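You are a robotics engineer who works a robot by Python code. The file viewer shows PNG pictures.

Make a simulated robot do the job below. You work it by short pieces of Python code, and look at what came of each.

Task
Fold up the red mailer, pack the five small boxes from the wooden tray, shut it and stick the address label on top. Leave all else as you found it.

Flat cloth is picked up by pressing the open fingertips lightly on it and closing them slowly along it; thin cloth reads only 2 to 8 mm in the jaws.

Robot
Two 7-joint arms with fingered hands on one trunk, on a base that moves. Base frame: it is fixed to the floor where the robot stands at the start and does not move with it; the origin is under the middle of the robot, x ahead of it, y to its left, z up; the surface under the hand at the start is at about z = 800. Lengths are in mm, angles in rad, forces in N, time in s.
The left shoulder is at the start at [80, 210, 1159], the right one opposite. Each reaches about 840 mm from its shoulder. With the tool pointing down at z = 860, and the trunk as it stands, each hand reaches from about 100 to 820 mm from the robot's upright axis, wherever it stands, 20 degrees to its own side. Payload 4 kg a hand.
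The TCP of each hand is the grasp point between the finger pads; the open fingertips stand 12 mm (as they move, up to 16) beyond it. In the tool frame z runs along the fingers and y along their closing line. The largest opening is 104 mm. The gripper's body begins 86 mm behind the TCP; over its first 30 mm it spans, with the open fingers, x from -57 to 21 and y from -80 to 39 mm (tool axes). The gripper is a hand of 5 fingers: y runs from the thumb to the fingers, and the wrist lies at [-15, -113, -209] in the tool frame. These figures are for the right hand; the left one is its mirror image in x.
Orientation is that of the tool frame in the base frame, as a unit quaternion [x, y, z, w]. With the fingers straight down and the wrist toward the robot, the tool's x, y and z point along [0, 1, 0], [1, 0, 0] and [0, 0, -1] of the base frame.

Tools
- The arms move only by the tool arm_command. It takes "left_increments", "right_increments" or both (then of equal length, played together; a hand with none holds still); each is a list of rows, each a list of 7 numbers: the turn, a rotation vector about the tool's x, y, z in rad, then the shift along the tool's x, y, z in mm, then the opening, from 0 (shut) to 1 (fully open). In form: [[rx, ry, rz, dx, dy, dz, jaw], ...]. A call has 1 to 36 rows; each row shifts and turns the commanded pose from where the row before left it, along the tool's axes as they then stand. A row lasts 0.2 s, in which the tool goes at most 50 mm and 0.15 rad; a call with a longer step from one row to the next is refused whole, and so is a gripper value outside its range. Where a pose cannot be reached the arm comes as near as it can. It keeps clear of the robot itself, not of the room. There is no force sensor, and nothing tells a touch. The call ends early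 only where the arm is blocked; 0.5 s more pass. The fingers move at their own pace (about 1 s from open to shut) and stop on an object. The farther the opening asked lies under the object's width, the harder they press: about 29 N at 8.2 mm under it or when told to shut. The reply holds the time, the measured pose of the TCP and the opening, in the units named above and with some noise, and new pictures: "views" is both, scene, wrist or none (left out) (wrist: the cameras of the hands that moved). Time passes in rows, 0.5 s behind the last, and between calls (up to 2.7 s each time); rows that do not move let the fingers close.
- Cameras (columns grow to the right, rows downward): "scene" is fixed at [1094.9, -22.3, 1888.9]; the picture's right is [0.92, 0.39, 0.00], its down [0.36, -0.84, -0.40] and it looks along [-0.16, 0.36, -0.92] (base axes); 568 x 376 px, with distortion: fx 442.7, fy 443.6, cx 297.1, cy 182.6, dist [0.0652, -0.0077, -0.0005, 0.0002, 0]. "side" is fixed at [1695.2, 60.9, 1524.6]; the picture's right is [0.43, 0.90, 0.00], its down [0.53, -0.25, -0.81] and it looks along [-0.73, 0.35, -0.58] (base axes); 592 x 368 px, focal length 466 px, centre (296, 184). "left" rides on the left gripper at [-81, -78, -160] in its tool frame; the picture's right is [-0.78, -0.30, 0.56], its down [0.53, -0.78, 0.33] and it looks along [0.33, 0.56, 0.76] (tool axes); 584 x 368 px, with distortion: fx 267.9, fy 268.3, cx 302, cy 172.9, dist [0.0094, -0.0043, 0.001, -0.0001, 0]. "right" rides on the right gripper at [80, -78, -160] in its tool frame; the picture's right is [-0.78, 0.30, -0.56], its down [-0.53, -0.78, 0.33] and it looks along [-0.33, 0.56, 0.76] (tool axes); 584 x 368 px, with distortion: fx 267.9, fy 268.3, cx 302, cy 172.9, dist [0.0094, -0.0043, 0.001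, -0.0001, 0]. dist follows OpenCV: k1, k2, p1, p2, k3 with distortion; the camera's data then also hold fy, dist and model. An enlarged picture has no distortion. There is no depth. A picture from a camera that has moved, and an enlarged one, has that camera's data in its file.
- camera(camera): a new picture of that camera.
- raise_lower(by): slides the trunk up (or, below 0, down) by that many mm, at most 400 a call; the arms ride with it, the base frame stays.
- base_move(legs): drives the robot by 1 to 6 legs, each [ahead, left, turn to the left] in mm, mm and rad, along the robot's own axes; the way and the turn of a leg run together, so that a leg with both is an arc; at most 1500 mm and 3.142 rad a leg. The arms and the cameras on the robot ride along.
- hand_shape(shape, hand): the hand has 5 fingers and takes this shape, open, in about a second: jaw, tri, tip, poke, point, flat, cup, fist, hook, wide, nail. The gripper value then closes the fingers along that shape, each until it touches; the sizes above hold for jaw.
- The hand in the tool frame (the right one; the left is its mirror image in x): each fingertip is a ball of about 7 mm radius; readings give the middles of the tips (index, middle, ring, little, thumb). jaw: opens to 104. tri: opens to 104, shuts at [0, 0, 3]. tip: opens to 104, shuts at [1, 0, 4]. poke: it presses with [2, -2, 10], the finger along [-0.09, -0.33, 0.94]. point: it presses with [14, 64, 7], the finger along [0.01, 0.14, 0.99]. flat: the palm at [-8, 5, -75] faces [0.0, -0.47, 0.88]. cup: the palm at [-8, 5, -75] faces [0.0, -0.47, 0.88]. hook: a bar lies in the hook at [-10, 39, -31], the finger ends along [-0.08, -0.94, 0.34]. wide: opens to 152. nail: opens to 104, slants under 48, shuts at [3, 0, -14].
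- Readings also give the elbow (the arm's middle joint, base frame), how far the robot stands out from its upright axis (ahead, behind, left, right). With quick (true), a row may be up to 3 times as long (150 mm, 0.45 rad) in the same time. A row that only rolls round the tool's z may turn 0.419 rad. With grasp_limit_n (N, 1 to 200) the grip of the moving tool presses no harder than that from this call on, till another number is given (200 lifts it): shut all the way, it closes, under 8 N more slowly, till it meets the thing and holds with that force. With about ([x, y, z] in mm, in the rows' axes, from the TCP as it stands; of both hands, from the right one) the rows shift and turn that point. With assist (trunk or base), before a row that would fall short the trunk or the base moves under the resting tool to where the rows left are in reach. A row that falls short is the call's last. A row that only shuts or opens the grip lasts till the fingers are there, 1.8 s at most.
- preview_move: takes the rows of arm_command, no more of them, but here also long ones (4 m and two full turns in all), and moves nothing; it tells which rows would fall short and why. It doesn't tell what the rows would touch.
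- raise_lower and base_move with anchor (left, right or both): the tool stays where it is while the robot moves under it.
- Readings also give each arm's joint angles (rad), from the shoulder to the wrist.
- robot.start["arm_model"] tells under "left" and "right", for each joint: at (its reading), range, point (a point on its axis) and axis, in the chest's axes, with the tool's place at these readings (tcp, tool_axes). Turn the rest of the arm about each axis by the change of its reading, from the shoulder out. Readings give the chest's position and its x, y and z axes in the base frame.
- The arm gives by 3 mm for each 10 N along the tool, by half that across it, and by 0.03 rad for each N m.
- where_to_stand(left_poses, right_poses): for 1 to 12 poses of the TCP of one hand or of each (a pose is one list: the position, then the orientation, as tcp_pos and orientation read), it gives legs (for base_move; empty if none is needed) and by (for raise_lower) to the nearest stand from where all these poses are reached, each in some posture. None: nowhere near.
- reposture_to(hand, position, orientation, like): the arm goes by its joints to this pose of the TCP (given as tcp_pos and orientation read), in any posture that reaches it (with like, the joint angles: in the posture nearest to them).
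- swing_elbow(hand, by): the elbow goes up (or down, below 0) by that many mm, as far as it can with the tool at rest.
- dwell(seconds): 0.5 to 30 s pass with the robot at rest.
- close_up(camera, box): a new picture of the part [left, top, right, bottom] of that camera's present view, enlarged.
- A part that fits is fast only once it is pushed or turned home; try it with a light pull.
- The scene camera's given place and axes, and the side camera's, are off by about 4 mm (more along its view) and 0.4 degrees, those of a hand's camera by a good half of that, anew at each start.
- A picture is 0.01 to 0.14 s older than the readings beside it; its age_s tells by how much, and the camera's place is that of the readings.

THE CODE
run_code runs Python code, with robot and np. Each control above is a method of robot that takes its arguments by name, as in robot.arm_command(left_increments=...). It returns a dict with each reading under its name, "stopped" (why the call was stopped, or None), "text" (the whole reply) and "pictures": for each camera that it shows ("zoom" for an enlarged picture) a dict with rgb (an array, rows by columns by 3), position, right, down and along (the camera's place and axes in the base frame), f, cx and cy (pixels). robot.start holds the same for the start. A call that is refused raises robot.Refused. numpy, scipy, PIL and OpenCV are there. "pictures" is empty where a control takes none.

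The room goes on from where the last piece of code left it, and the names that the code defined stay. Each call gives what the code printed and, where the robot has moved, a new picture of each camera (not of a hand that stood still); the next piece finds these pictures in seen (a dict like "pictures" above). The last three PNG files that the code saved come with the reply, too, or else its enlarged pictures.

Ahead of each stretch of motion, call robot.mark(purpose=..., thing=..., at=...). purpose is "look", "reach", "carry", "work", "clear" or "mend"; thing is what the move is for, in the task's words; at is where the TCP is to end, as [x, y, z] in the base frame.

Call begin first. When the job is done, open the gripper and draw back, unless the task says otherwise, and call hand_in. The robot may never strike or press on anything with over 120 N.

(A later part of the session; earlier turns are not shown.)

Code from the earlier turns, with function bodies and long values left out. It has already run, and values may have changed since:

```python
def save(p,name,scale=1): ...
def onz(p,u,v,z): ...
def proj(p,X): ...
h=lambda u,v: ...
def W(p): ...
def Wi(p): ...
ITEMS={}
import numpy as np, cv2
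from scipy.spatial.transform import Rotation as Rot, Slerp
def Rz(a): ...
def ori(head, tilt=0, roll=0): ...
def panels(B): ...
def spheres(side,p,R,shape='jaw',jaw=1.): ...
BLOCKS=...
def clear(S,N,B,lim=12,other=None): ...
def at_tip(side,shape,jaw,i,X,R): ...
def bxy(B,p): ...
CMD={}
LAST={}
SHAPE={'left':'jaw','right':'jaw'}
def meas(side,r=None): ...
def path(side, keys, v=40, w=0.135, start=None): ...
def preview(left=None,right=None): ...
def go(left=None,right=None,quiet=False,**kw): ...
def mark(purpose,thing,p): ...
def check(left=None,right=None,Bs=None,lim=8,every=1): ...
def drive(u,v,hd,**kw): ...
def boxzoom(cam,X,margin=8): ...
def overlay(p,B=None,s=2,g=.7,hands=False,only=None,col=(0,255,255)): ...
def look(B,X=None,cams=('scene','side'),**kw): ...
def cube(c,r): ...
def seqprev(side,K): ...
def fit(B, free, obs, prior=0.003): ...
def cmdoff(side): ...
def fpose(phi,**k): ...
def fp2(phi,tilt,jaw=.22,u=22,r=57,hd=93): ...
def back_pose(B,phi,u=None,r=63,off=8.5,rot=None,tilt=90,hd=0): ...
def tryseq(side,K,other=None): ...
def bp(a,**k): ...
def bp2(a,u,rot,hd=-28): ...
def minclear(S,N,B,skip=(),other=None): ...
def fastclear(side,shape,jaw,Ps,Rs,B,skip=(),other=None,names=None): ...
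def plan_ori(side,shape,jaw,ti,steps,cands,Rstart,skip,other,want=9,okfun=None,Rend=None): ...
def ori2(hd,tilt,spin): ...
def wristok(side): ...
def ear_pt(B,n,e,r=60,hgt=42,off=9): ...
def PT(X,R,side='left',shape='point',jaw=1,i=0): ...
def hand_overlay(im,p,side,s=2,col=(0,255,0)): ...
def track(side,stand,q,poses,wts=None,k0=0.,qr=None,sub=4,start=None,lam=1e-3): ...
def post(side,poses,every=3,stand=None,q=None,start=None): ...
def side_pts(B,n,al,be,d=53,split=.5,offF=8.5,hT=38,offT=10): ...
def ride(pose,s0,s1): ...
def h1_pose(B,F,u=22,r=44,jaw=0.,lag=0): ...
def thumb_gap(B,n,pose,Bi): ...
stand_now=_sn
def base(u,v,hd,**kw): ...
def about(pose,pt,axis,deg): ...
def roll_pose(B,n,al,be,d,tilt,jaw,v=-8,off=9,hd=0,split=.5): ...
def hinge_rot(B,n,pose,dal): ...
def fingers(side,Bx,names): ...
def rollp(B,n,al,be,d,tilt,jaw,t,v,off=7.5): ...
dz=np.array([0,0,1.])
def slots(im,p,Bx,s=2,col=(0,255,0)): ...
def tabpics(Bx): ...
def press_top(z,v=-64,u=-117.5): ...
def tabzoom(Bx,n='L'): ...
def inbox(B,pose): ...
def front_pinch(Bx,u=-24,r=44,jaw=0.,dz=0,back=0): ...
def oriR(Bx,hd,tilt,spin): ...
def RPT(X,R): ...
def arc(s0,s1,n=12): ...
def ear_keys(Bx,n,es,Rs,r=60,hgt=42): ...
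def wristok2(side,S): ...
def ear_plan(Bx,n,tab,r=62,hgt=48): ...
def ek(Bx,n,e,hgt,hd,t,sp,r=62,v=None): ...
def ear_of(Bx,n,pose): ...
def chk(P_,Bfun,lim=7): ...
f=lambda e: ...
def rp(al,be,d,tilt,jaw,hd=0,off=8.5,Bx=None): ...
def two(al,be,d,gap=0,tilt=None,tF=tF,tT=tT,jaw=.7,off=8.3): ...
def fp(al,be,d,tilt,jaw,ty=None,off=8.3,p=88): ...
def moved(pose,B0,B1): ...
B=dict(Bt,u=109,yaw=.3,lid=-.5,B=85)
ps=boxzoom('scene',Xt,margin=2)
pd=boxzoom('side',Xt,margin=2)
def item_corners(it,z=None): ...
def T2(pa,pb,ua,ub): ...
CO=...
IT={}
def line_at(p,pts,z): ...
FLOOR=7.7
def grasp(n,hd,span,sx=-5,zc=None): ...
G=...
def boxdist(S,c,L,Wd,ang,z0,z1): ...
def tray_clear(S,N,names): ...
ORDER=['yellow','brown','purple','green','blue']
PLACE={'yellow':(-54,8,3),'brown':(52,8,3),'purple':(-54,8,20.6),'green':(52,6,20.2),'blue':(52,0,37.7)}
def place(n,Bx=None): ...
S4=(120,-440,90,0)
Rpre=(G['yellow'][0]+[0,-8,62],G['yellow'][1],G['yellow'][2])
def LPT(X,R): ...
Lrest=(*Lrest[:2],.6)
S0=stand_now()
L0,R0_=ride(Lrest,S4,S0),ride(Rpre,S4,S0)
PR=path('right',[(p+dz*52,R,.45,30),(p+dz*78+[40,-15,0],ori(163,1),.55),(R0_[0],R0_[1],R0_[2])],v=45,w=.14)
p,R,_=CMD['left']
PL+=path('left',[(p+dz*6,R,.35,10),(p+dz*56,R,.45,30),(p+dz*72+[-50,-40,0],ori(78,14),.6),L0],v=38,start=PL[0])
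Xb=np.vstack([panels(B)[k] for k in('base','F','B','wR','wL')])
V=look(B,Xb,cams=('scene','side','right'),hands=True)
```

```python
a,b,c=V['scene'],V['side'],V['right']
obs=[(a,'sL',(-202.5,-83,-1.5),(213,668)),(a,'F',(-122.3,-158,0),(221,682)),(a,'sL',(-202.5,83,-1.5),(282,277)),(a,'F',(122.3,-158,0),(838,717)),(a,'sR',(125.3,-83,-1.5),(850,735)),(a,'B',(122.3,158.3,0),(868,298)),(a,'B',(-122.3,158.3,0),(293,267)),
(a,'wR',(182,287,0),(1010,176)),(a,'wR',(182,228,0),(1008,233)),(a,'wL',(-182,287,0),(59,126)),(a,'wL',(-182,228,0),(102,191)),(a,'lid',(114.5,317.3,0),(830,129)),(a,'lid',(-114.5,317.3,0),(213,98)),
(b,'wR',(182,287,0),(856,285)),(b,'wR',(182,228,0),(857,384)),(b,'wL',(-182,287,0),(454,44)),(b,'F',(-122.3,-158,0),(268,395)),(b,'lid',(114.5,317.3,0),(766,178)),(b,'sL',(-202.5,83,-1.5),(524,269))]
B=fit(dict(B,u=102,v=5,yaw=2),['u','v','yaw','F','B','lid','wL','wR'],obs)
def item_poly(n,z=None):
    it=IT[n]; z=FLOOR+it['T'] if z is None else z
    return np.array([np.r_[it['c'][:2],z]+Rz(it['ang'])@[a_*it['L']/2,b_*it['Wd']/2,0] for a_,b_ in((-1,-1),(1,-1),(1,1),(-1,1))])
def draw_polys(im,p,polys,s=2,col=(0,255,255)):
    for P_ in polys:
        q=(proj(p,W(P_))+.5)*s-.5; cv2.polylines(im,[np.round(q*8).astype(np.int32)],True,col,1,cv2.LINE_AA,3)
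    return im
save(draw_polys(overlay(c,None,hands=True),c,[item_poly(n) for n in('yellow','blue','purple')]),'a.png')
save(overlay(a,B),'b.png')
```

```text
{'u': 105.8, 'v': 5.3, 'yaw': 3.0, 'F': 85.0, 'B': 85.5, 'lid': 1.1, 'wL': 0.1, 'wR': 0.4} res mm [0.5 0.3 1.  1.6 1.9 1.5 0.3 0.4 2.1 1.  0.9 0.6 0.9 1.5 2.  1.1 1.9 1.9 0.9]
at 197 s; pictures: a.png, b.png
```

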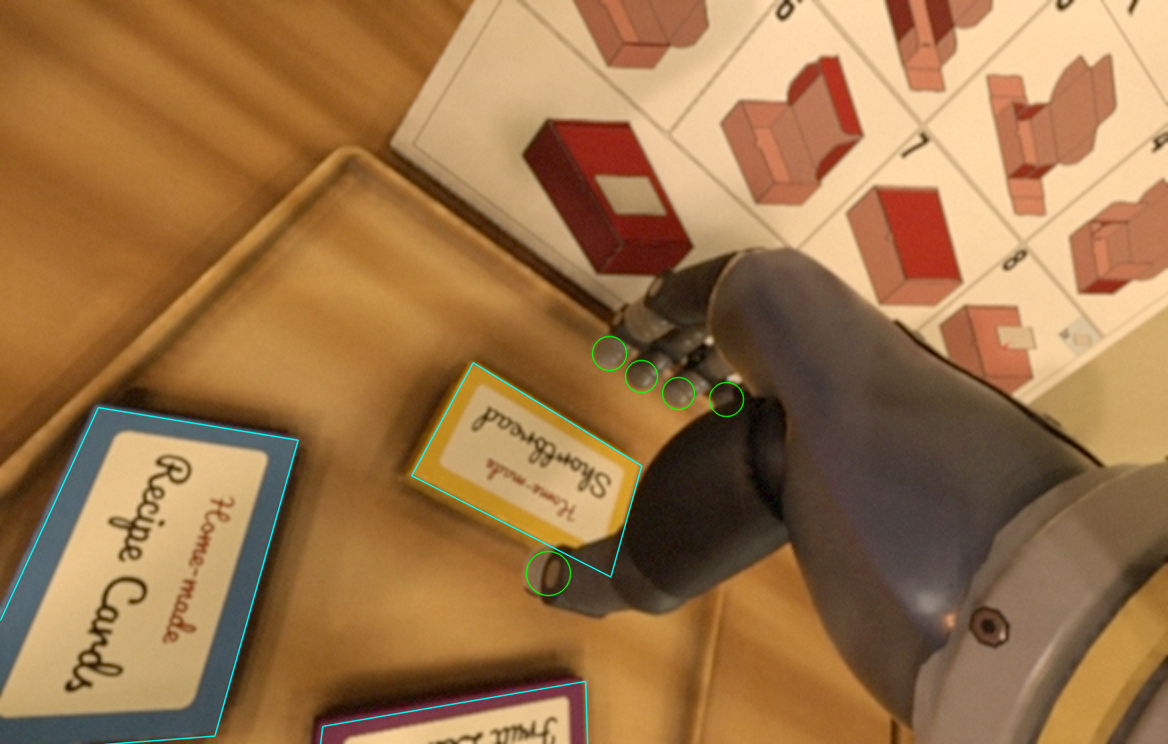

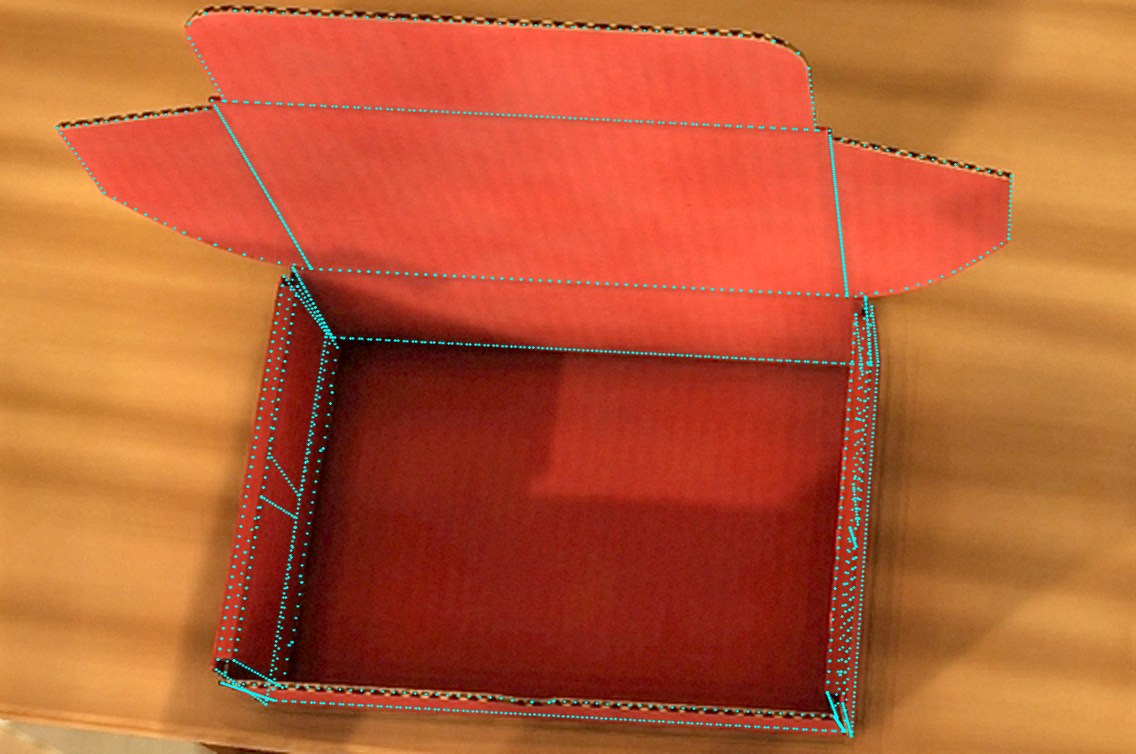

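```python
def item_pts(n,pose):
    p0,R0,_=G[n]; P_=np.vstack([item_poly(n),item_poly(n,FLOOR)]); P_=np.vstack([P_,(P_+np.roll(P_,1,0))/2])
    return (P_-p0)@R0@pose[1].T+pose[0]
def pick_path(n,start=None):
    p,R,j=G[n]; return path('right',[(p+dz*38,R,j,32),(p+dz*10,R,j,20),(p,R,j,10)],start=start)
def carry_path(n):
    p,R,j=G[n]; q,Q,_=place(n); K=[(p+dz*16,R,0.,14)]
    mid=Slerp([0,1],Rot.from_matrix([R,Q]))(.6).as_matrix()
    if p[1]>100: K+=[(np.r_[p[0]-22,p[1]*.5,88],mid,0.,46),(np.r_[345 if p[0]>450 else 335,q[1]+4,122],Q,0.,46)]
    else: K+=[(np.r_[p[0]-25,p[1],72],mid,0.,40),(np.r_[335,q[1]-2,121],Q,0.,46)]
    K+=[(np.r_[q[0]+32,q[1]-2,124],Q,0.,46),(np.r_[q[0]+1,q[1]-1,92],Q,0.,32),(q+dz*12,Q,0.,26),(q,Q,0.,10)]
    return path('right',K,start=(p,R,0.))
def leave_path(n,nxt):
    q,Q,j=place(n); K=[(q+dz*14,Q,j,14),(np.r_[q[0]+1,q[1]-1,88],Q,j,34),(np.r_[q[0]+36,q[1]-3,122],Q,j,40)]
    if nxt:
        p,R,j2=G[nxt]; mid=Slerp([0,1],Rot.from_matrix([Q,R]))(.5).as_matrix()
        K+=[(np.r_[325,q[1],120],Q if p[1]>100 else mid,j,47)]
        if p[1]>100: K+=[(np.r_[p[0]-28,p[1]*.62,98],mid,j2,46)]
        K+=[(p+dz*46+[-3,0,0],R,j2,44),(p+dz*12,R,j2,22),(p,R,j2,11)]
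    return path('right',K,start=(q,Q,j))
def report(P_,jaw,n=None,names=()):
    best={}
    oL=spheres('left',*CMD['left'][:2],SHAPE['left'],CMD['left'][2])
    for i,k in enumerate(P_):
        S,N=spheres('right',k[0],k[1],'jaw',jaw if jaw is not None else k[2])
        if n: I=item_pts(n,k); S=np.vstack([S,np.c_[I,np.zeros(len(I))]]); N=N+['item']*len(I)
        c=clear(S,N,B,22,other=oL); c.update(tray_clear(S,N,names))
        for kk,v in c.items():
            if kk not in('base','table') and (kk not in best or v[0]<best[kk][0]): best[kk]=(*v,i)
    return best
q=LAST['right_joint angles']; st=CMD['right']
for i,n in enumerate(ORDER):
    nxt=ORDER[i+1] if i<4 else None
    Pc=carry_path(n); Pl=leave_path(n,nxt); span=G[n][2]*104-15
    print(n,len(Pc),'carry',report(Pc,span/104,n,ORDER[i+1:])); print('   leave',len(Pl),report(Pl,None,None,ORDER[i+1:]))
    o=track('right',stand_now(),q,Pc+Pl,start=(G[n][0],G[n][1],0)); q=o[-1][0]
    el=np.array([x[1][3] for x in o]); print('   err',round(max(x[2] for x in o),1),'elbow u min',el[:,0].min().round(),'v max',el[:,1].max().round(),'z min',el[:,2].min().round(),'q',np.round(q,2))
```

```text
yellow 22 carry {'lid': (16.0, 'middle1', 19), 'eFL': (17.2, 'item', 19), 'eBL': (17.2, 'item', 19), 'sL': (20.2, 'item', 19), 'pL': (14.6, 'item', 17), 'iL': (13.7, 'item', 19), 'B': (14.2, 'middle1', 21)}
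   leave 19 {'B': (12.4, 'middle1', 0), 'lid': (14.3, 'ring1', 0), 'brown': (7.5, 'indextip', 18), 'rimF': (7.4, 'thumbtip', 18), 'purple': (10.3, 'index3', 18)}
   err 0.0 elbow u min 243.0 v max -147.0 z min 67.0 q [ 0.3  0.3  0.3  1.8  0.2 -1.5 -0.5]
brown 15 carry {'lid': (16.7, 'middle1', 12), 'pR': (15.3, 'little1', 14), 'iR': (15.3, 'little1', 14), 'B': (14.7, 'middle1', 14), 'eBR': (18.9, 'little1', 14), 'sR': (21.6, 'little1', 14)}
   leave 16 {'B': (13.1, 'middle1', 0), 'lid': (14.5, 'middle1', 0), 'eBR': (20.5, 'little2', 0), 'pR': (16.9, 'little2', 0), 'iR': (16.9, 'little2', 0), 'purple': (7.7, 'indextip', 15)}
   err 0.0 elbow u min 286.0 v max -182.0 z min 61.0 q [ 0.5  0.7  0.3  1.2  0.4 -1.6 -1.1]
purple 19 carry {'eFL': (17.5, 'item', 17), 'eBL': (17.5, 'item', 17), 'sL': (20.5, 'item', 17), 'pL': (14.7, 'item', 15), 'iL': (14.0, 'item', 17), 'lid': (19.5, 'middle1', 17), 'B': (18.9, 'middle1', 18)}
   leave 15 {'B': (16.5, 'middle1', 0), 'lid': (15.9, 'middle1', 0), 'green': (5.9, 'indextip', 14), 'rimF': (6.7, 'thumbtip', 14)}
   err 0.0 elbow u min 243.0 v max -192.0 z min 58.0 q [ 0.   0.2  0.2  1.9 -0.2 -1.5  0.2]
green 14 carry {'rimL': (8.7, 'item', 0), 'rimF': (10.5, 'item', 0), 'lid': (15.4, 'middle1', 13), 'B': (15.0, 'middle1', 13), 'pR': (19.4, 'little2', 13), 'iR': (19.4, 'little2', 13)}
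   leave 13 {'B': (14.6, 'middle2', 0), 'lid': (14.2, 'middle1', 0), 'pR': (20.9, 'little2', 0), 'iR': (20.9, 'little2', 0), 'blue': (6.8, 'index3', 12), 'rimL': (3.7, 'indextip', 12)}
   err 0.0 elbow u min 286.0 v max -200.0 z min 59.0 q [ 0.2  0.6  0.2  1.4  0.3 -1.4 -0.7]
blue 14 carry {'rimL': (1.7, 'item', 0), 'B': (18.2, 'middle2', 13), 'lid': (18.9, 'middle2', 13), 'F': (18.9, 'thumb2', 13), 'pR': (21.4, 'little3', 13), 'iR': (21.4, 'little3', 13)}
   leave 3 {'F': (15.5, 'thumb2', 0), 'B': (14.3, 'middle2', 0), 'lid': (14.4, 'middle2', 0)}
   err 0.0 elbow u min 288.0 v max -214.0 z min 64.0 q [-0.3  0.4 -0.1  2.  -0.2 -1.9  0.3]
at 197 s; pictures: none, as the robot has not moved
```

```python
def grip(n):
    p,R,j=G[n]; go(None,[(p,R,0.)],grasp_limit_n=12,quiet=True)
    span=IT[n]['L'] if n in('green','blue') else IT[n]['Wd']; w=LAST['right_width']
    print(n,'width',w,'expected',round(span,1),'tips',LAST['right_fingertips'],'off',(meas('right')[0]-p).round(1)); return abs(w-span)<9
def carry(n):
    Pc=carry_path(n); mark('carry',n+' small box',Pc[-1][0]); go(None,Pc)
n='yellow'
mark('reach',n+' small box',G[n][0]); go(None,pick_path(n),quiet=True)
if grip(n): carry(n)
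Xi=np.array([bxy(B,[a_,b_,z_]) for a_ in(-125,125) for b_ in(-85,85) for z_ in(0,80)])
V=look(None,Xi,cams=('scene','side','right'),hands=False)
```

```text
yellow width 50.2 expected 55.8 tips [[6.4, 32.5, 4.1], [-11.2, 32.1, 4.0], [-28.3, 30.8, 0.4], [-42.0, 29.0, -12.4], [0.0, -35.2, 3.4]] off [0.7 0.5 1.9]
left at [-162.7   52.4  161.9] off [-0.7 -0.2 -0.2] rot 0.003 w 61.3 q [0.53, 0.23, 0.19, 1.92, 1.16, -1.39, -0.92] elbow [-113.3 -317.7   62.2]
right at [46.9 10.2 20.7] off [0.5 0.  2.2] rot 0.004 w 48.3 q [-0.6, 0.44, -0.26, 1.61, -0.35, -1.55, 0.73] elbow [ 273.7 -269.6   77.2]
clock 204.2 stand [ 114.2 -438.6   90.1   -0.9]
at 204 s; pictures: scene, right, side, a.png, b.png, c.png
```

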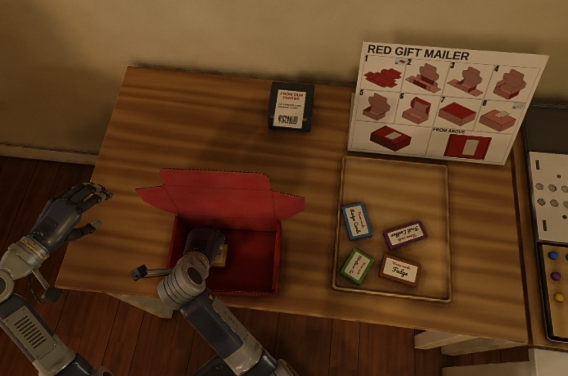

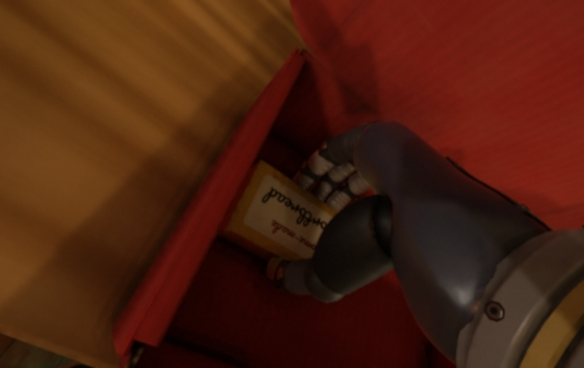

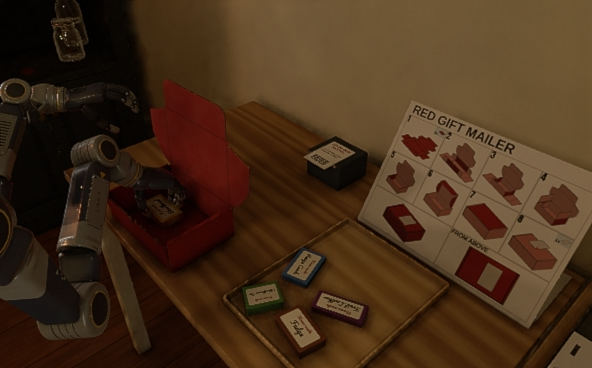

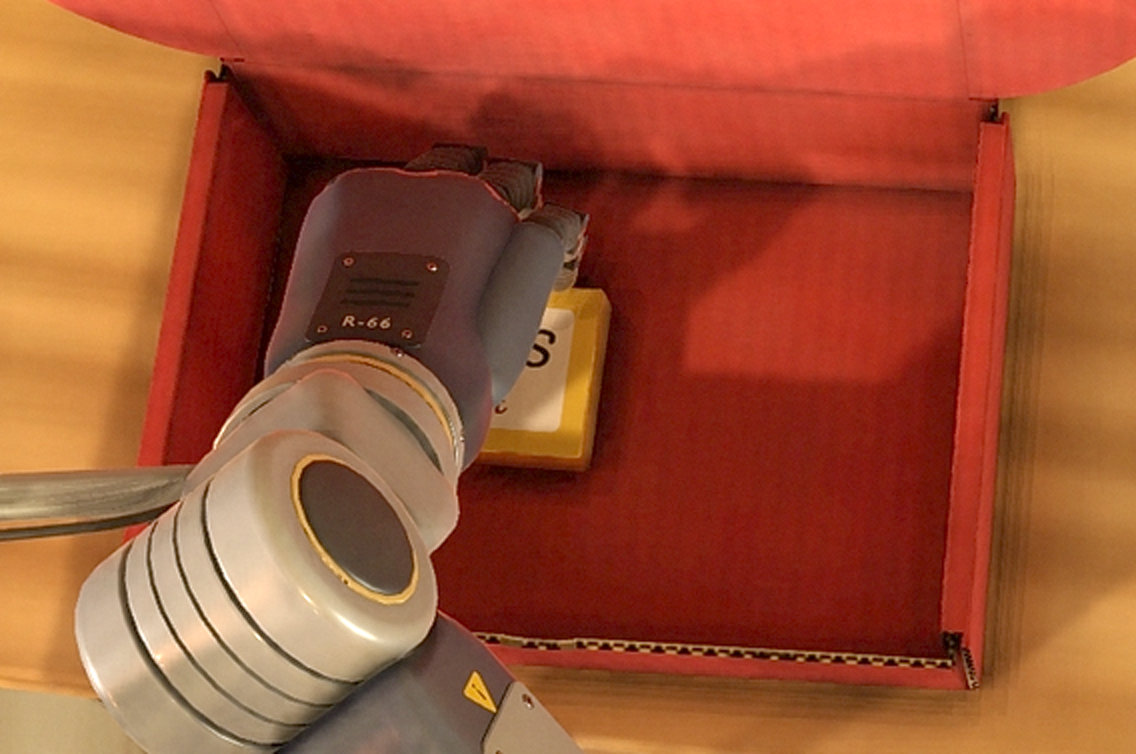

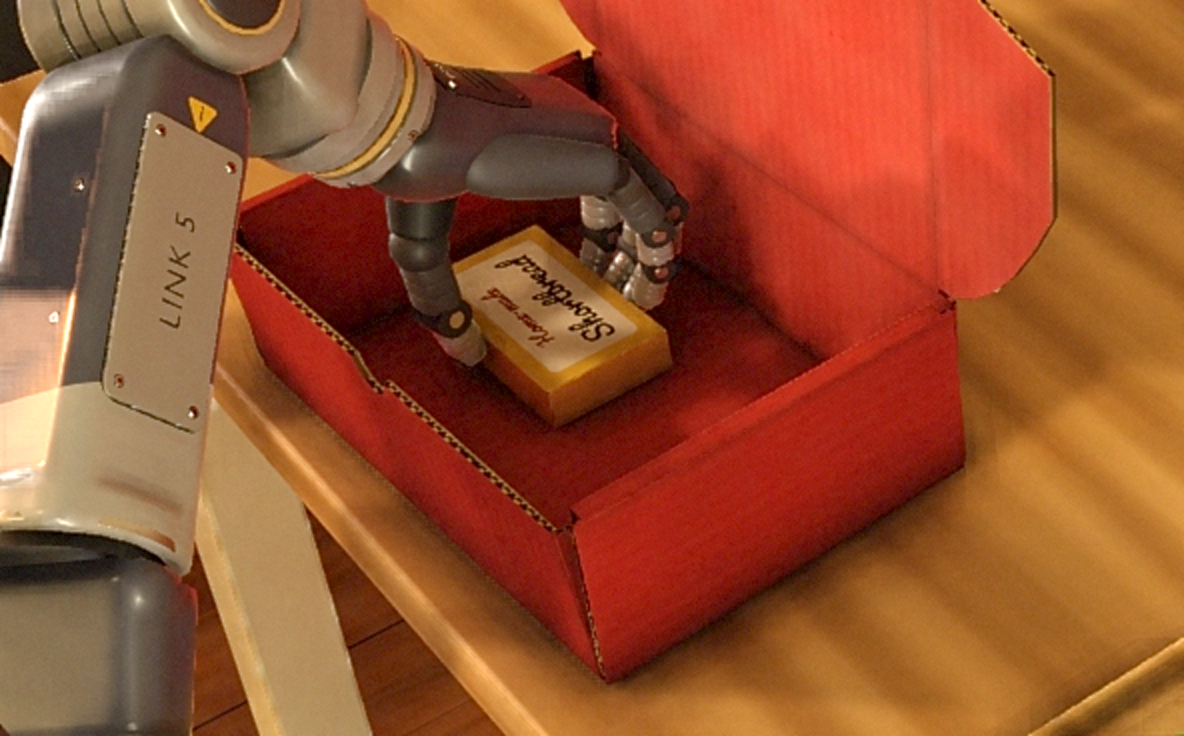

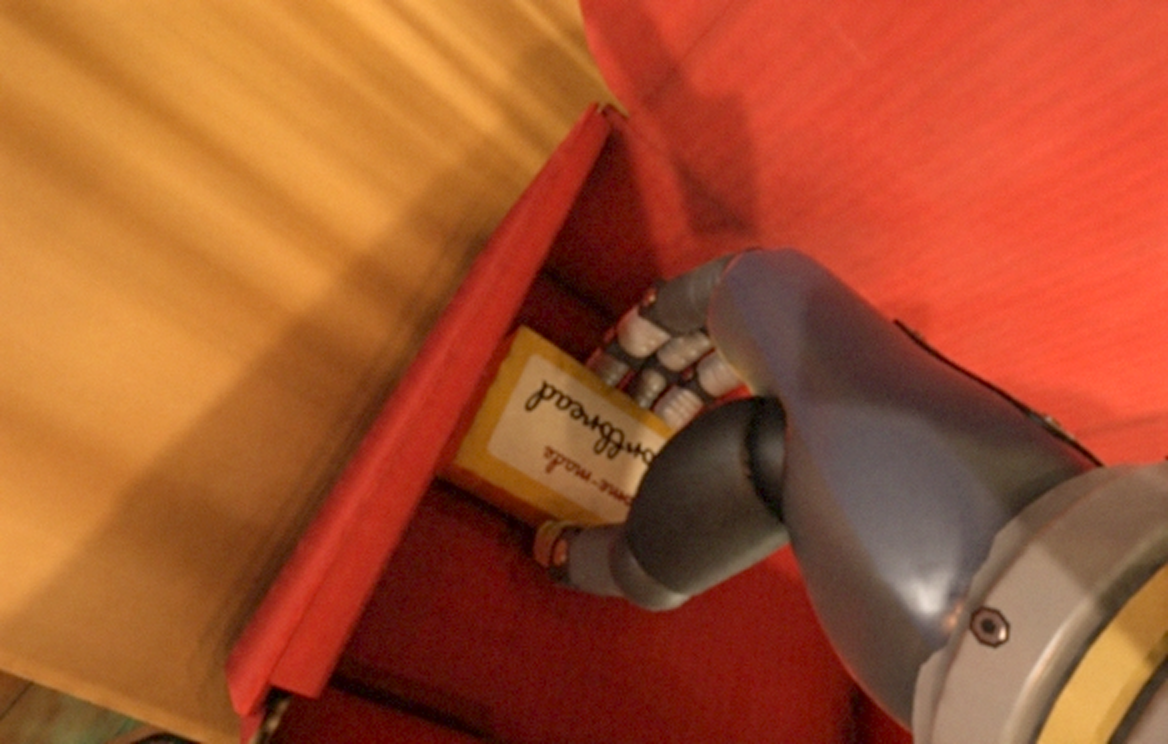

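```python
for n_,z_ in(('brown',23.3),('green',23.3),('purple',22),('blue',21.5)):
    G[n_]=(np.r_[G[n_][0][:2],z_],*G[n_][1:])
def release_and_next(n,nxt):
    q,Q,j=place(n); pm=meas('right')[0]; q1=np.r_[q[:2],max(q[2],pm[2])]
    Pl=leave_path(n,nxt)
    mark('clear',n+' small box',Pl[3][0])
    go(None,[(q1,Q,j)],quiet=True)
    if nxt: mark('reach',nxt+' small box',G[nxt][0])
    go(None,Pl,quiet=True)
def fetch(n):
    if not grip(n): return False
    G[n]=(np.r_[G[n][0][:2],meas('right')[0][2]],*G[n][1:]); carry(n); return True
release_and_next('yellow','brown')
fetch('brown')
V=look(None,Xi,cams=('scene','side','right'),hands=False)
```

```text
brown width 47.4 expected 53.5 tips [[6.6, 29.6, 3.9], [-11.6, 29.8, 4.0], [-28.1, 29.0, -0.5], [-41.8, 26.3, -12.4], [0.3, -35.3, 2.8]] off [0.8 0.  0.9]
left at [-163.2   52.7  161.5] off [-1.2  0.1 -0.6] rot 0.003 w 61.3 q [0.53, 0.23, 0.19, 1.92, 1.16, -1.39, -0.92] elbow [-113.3 -317.7   62.2]
right at [151.9  16.5  22.3] off [-0.4  0.7  1.8] rot 0.003 w 47.2 q [-0.38, 0.25, -0.19, 1.85, -0.26, -1.51, 0.45] elbow [ 312.3 -310.8   63.3]
clock 214.7 stand [ 114.2 -438.6   90.1   -1.2]
at 215 s; pictures: scene, right, side, a.png, b.png, c.png
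```

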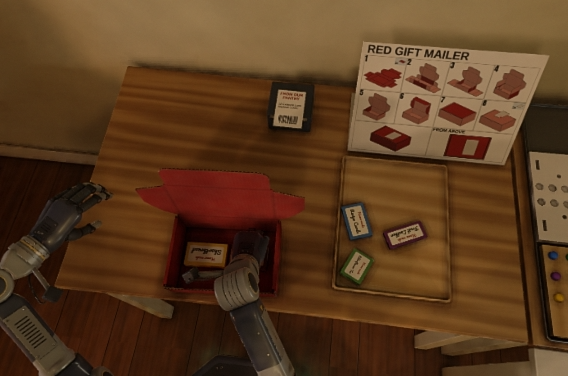

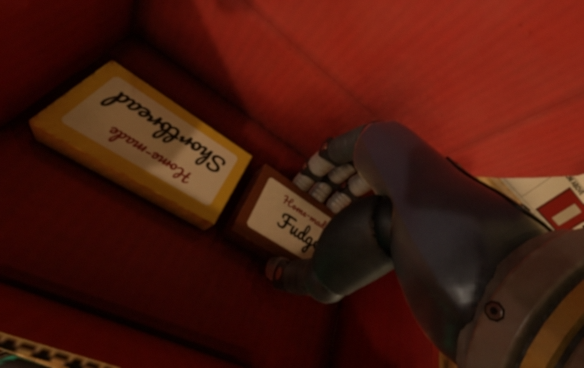

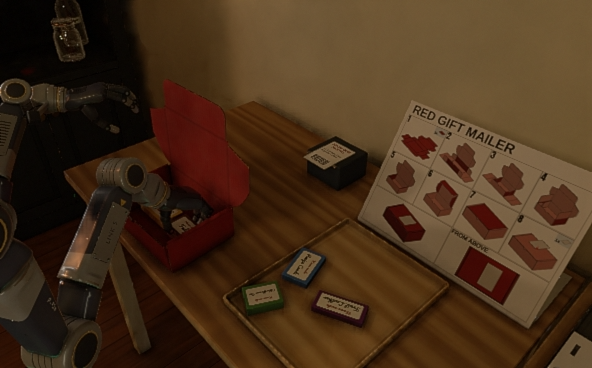

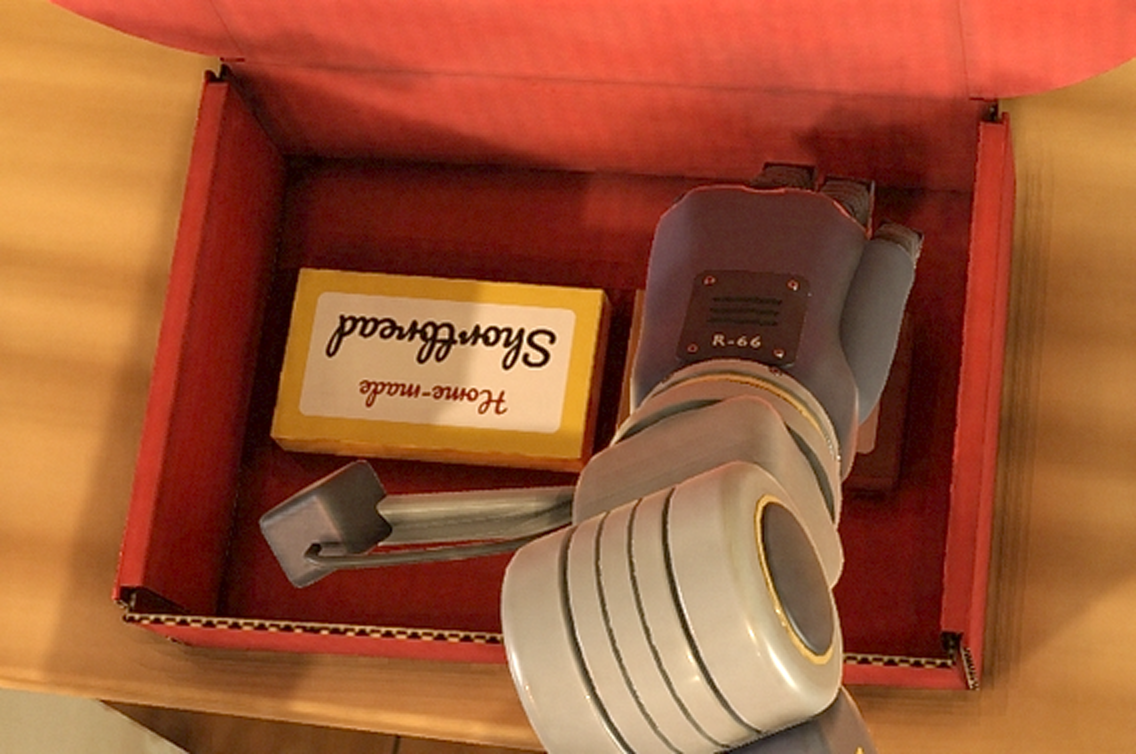

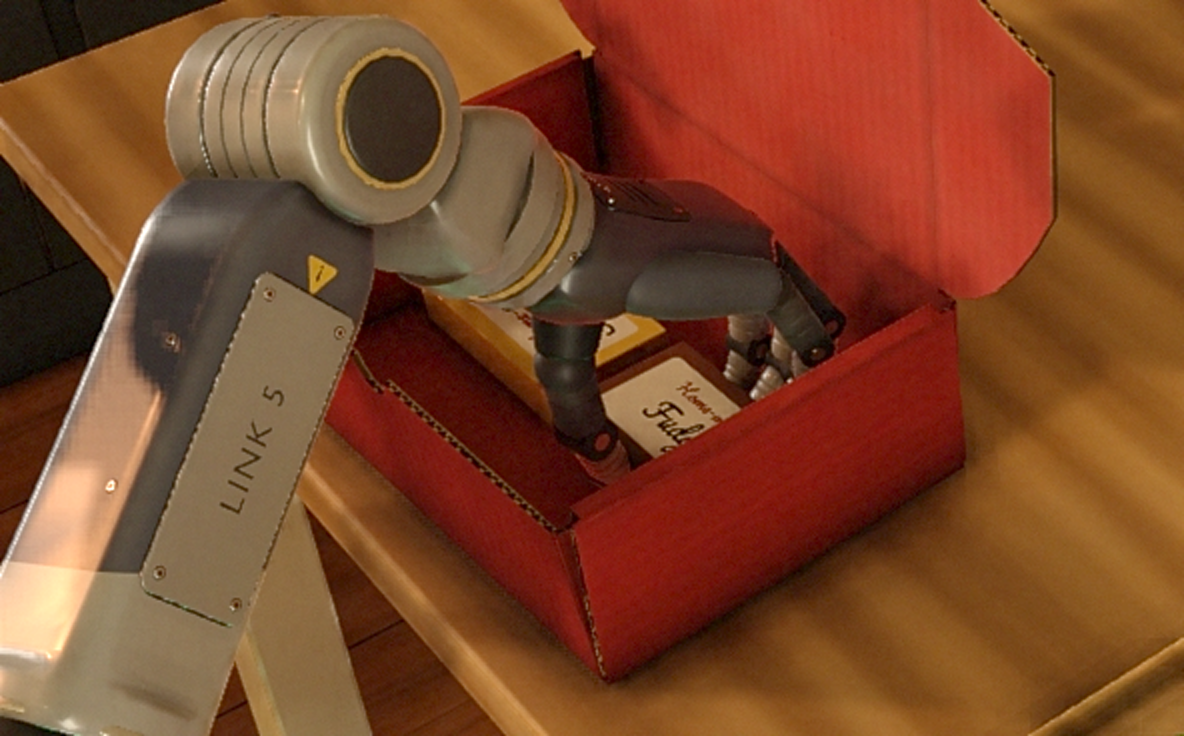

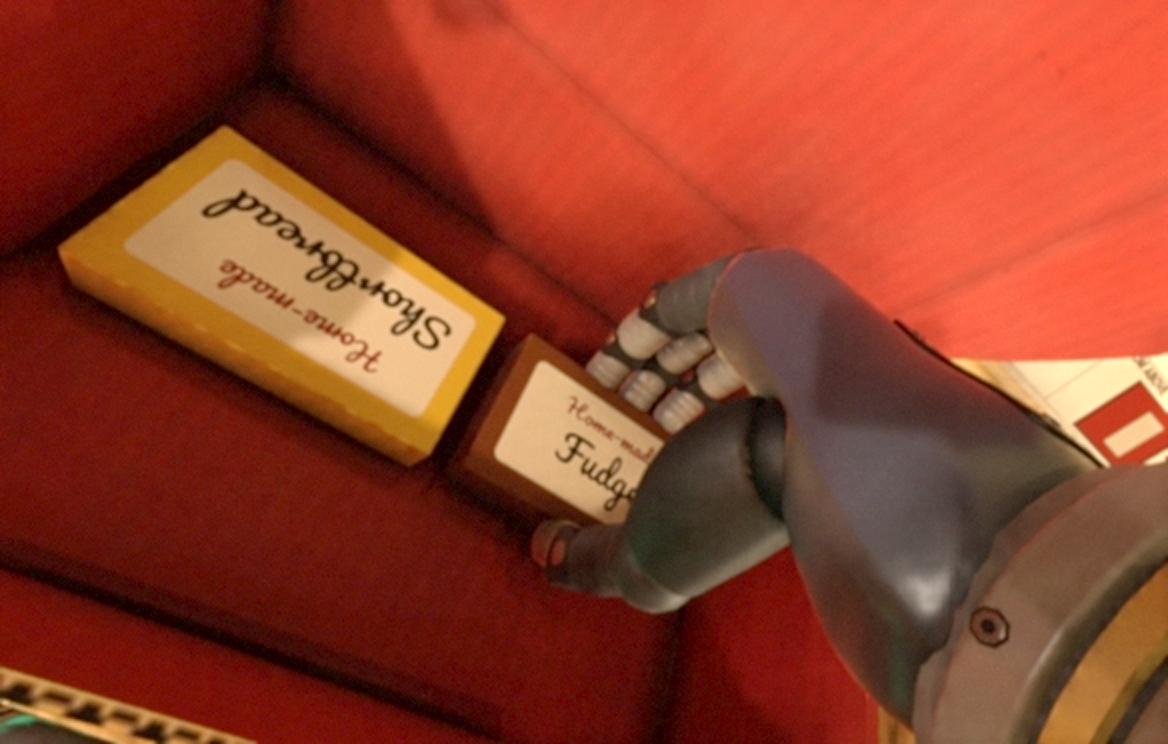

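```python
for n_,z_ in(('green',22.5),('purple',20.3),('blue',20.0)):
    G[n_]=(np.r_[G[n_][0][:2],z_],*G[n_][1:])
release_and_next('brown','purple')
fetch('purple')
V=look(None,Xi,cams=('scene','side','right'),hands=False)
```

```text
purple width 38.7 expected 42 tips [[6.5, 26.1, 4.0], [-11.3, 25.8, 4.5], [-27.0, 25.8, 0.2], [-41.5, 22.6, -11.8], [0.6, -29.2, 3.3]] off [0.6 1.  1.3]
left at [-163.1   51.3  159.8] off [-1.1 -1.3 -2.3] rot 0.003 w 61.3 q [0.53, 0.23, 0.19, 1.92, 1.16, -1.39, -0.92] elbow [-113.3 -317.7   62.2]
right at [45.3  9.7 42.7] off [-1.1 -0.5  7.2] rot 0.01 w 38.3 q [-0.59, 0.47, -0.28, 1.64, -0.35, -1.61, 0.71] elbow [ 266.4 -261.    81. ]
clock 225.4 stand [ 114.2 -438.6   90.1   -2. ]
at 225 s; pictures: scene, right, side, a.png, b.png, c.png
```

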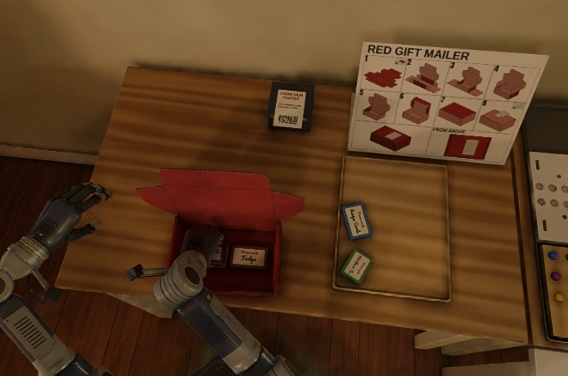

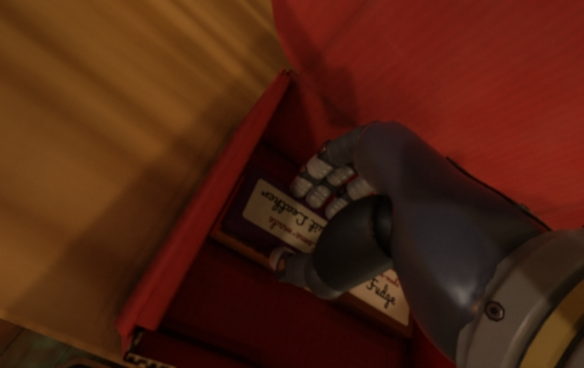

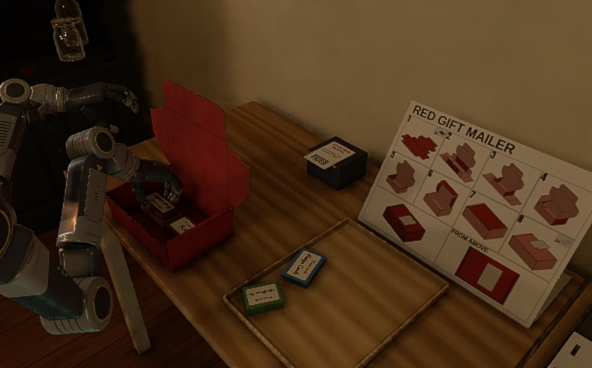

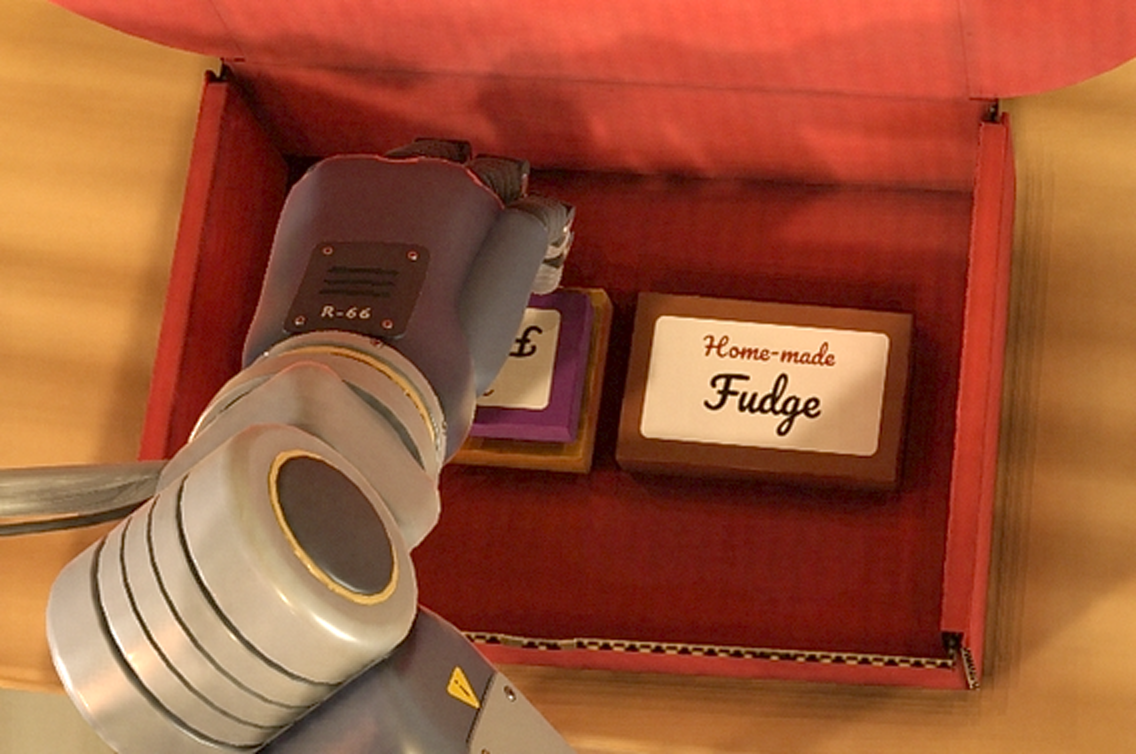

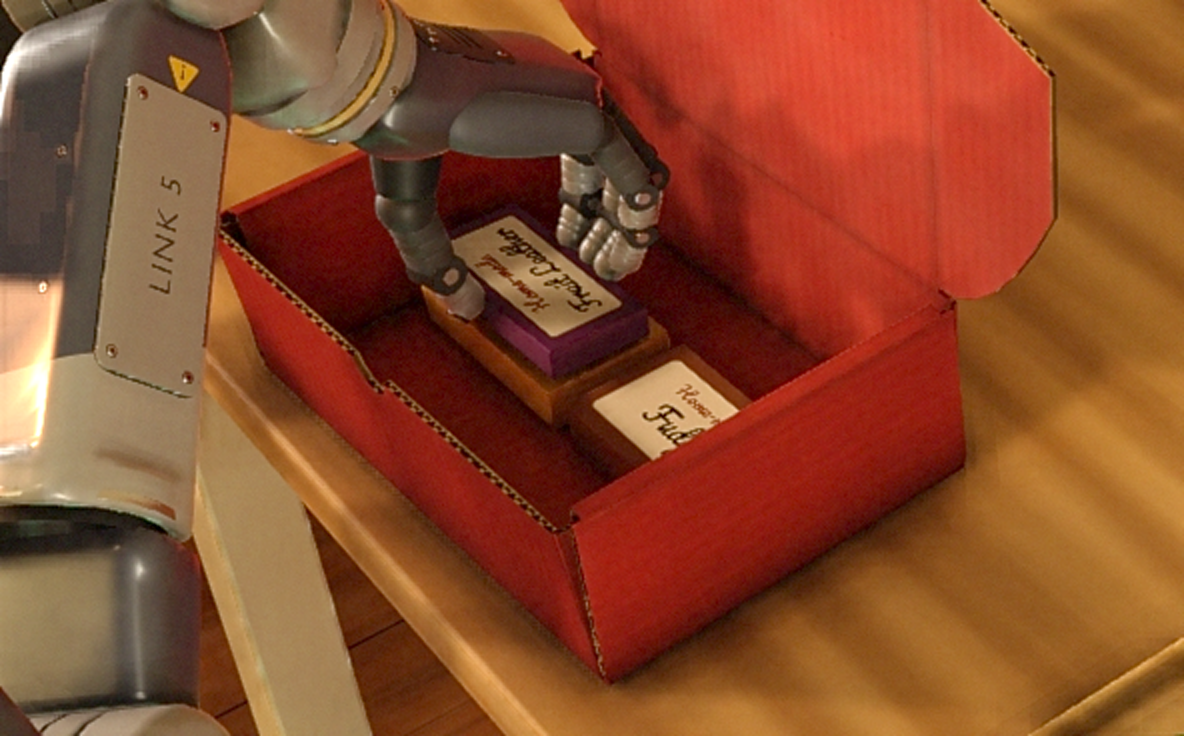

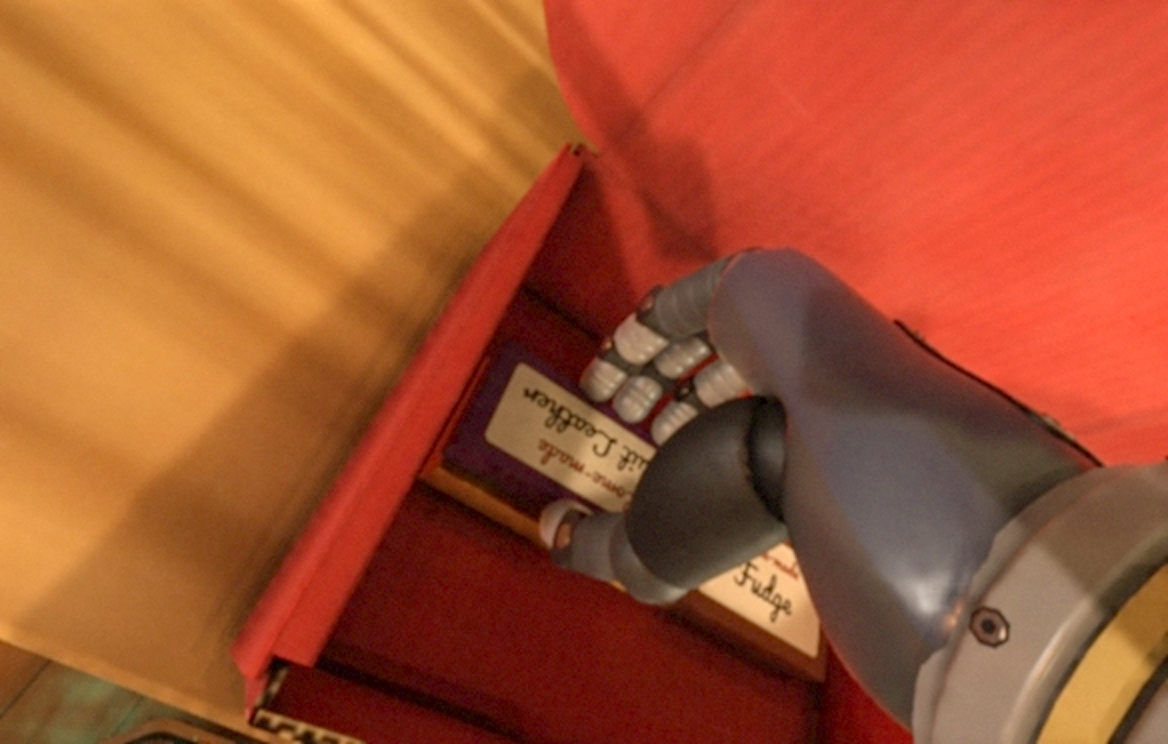

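```python
a,b,c=V['scene'],V['side'],V['right']
print('purple FR top',T2(a,b,(574,428),(551,338)),'BR top',T2(a,b,(590,293),(648,304)))
print('yellow FR top',T2(a,b,(585,457),(551,391)),'BR',T2(a,b,(604,289),(668,331)))
print('brown BL top',T2(a,b,(639,292),(682,344)))
print(LAST['right_fingertips'])
save(overlay(boxzoom('side',cube(meas('right')[0]+[15,0,-10],(45,45,22)),margin=1),None,g=.55,hands=True),'a.png')
```

```text
purple FR top (array([104.4, -11.7,  48.8]), np.float64(0.947815807830812)) BR top (array([99.9, 33.3, 39.1]), np.float64(0.13784729924201644))
yellow FR top (array([104.6, -15.7,  24.5]), np.float64(0.3092597617106088)) BR (array([100.9,  39.3,  22.4]), np.float64(0.013113516216320573))
brown BL top (array([112.4,  39.2,  22.9]), np.float64(0.25188503191563916))
[[6.5, 26.1, 4.0], [-10.9, 26.2, 3.9], [-27.7, 23.7, -0.3], [-41.5, 22.6, -11.8], [-0.2, -27.1, 3.2]]
at 225 s; pictures: a.png
```

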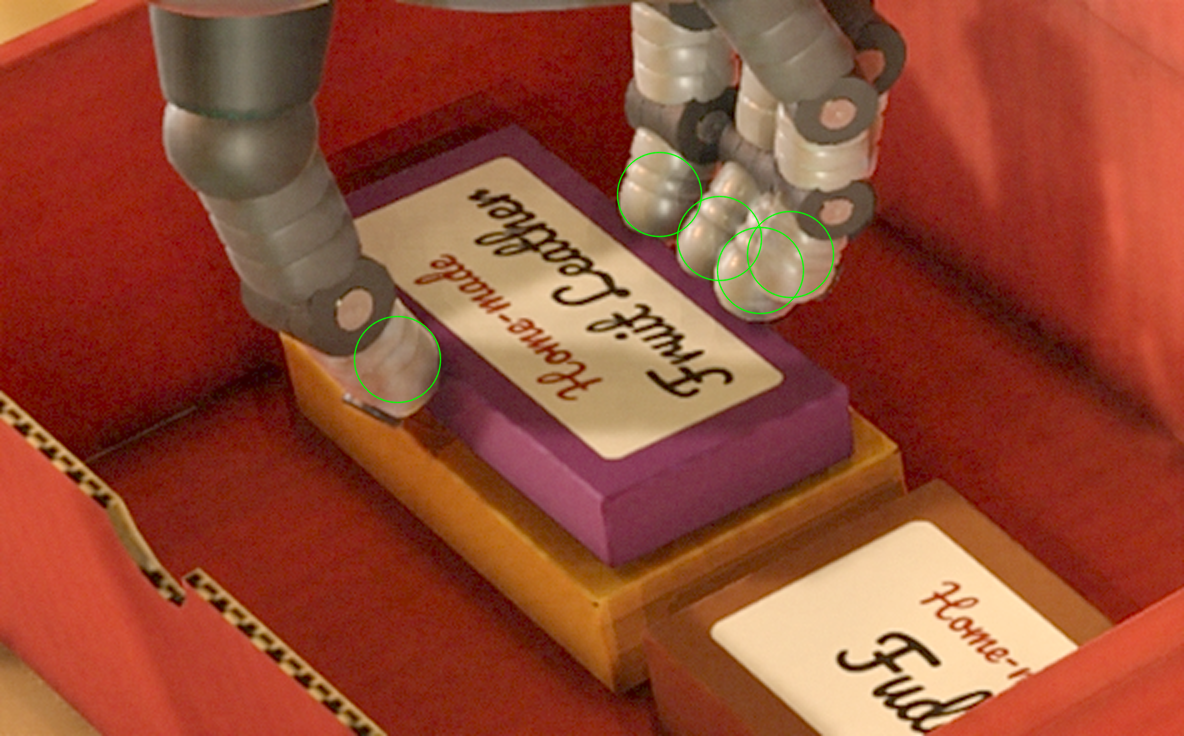

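```python
FLOOR=5.0
for n_ in IT: IT[n_]['T']+=2.7
PLACE.update(purple=(-54,8,26.),green=(52,5,23.),blue=(52,2,43.3))
for n_,z_ in(('green',19.8),('blue',16.8)):
    G[n_]=(np.r_[G[n_][0][:2],z_],*G[n_][1:])
print(place('purple')[0],meas('right')[0])
for n_ in('green','blue'):
    p,R,j=G[n_]; print(n_,tray_clear(*spheres('right',p,R,'jaw',j),['green','blue'] if n_=='green' else ['blue']))
release_and_next('purple','green')
fetch('green')
V=look(None,Xi,cams=('scene','side','right'),hands=False)
```

```text
[46.4 10.2 43.6] [45.3  9.7 42.7]
green {'green': (5.9, 'indextip'), 'rimL': (11.7, 'thumb3'), 'rimF': (6.3, 'thumb3')}
blue {'blue': (5.4, 'index3'), 'rimL': (3.7, 'indextip')}
green width 66.3 expected 69.4 tips [[5.8, 39.9, 3.8], [-11.4, 40.3, 4.4], [-27.1, 40.0, 0.1], [-41.6, 36.2, -11.4], [-0.5, -43.5, 3.2]] off [0.4 0.7 1.1]
left at [-162.6   52.8  159.8] off [-0.6  0.2 -2.3] rot 0.003 w 61.3 q [0.53, 0.23, 0.19, 1.92, 1.16, -1.39, -0.92] elbow [-112.8 -319.    62.6]
right at [151.7  11.5  40.1] off [ 1.2 -1.2  0.2] rot 0.003 w 63.4 q [-0.38, 0.28, -0.19, 1.89, -0.26, -1.57, 0.45] elbow [ 311.3 -303.5   65.3]
clock 234.4 stand [ 114.2 -438.6   90.1   -2.8]
at 234 s; pictures: scene, right, side, a.png, b.png, c.png
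```

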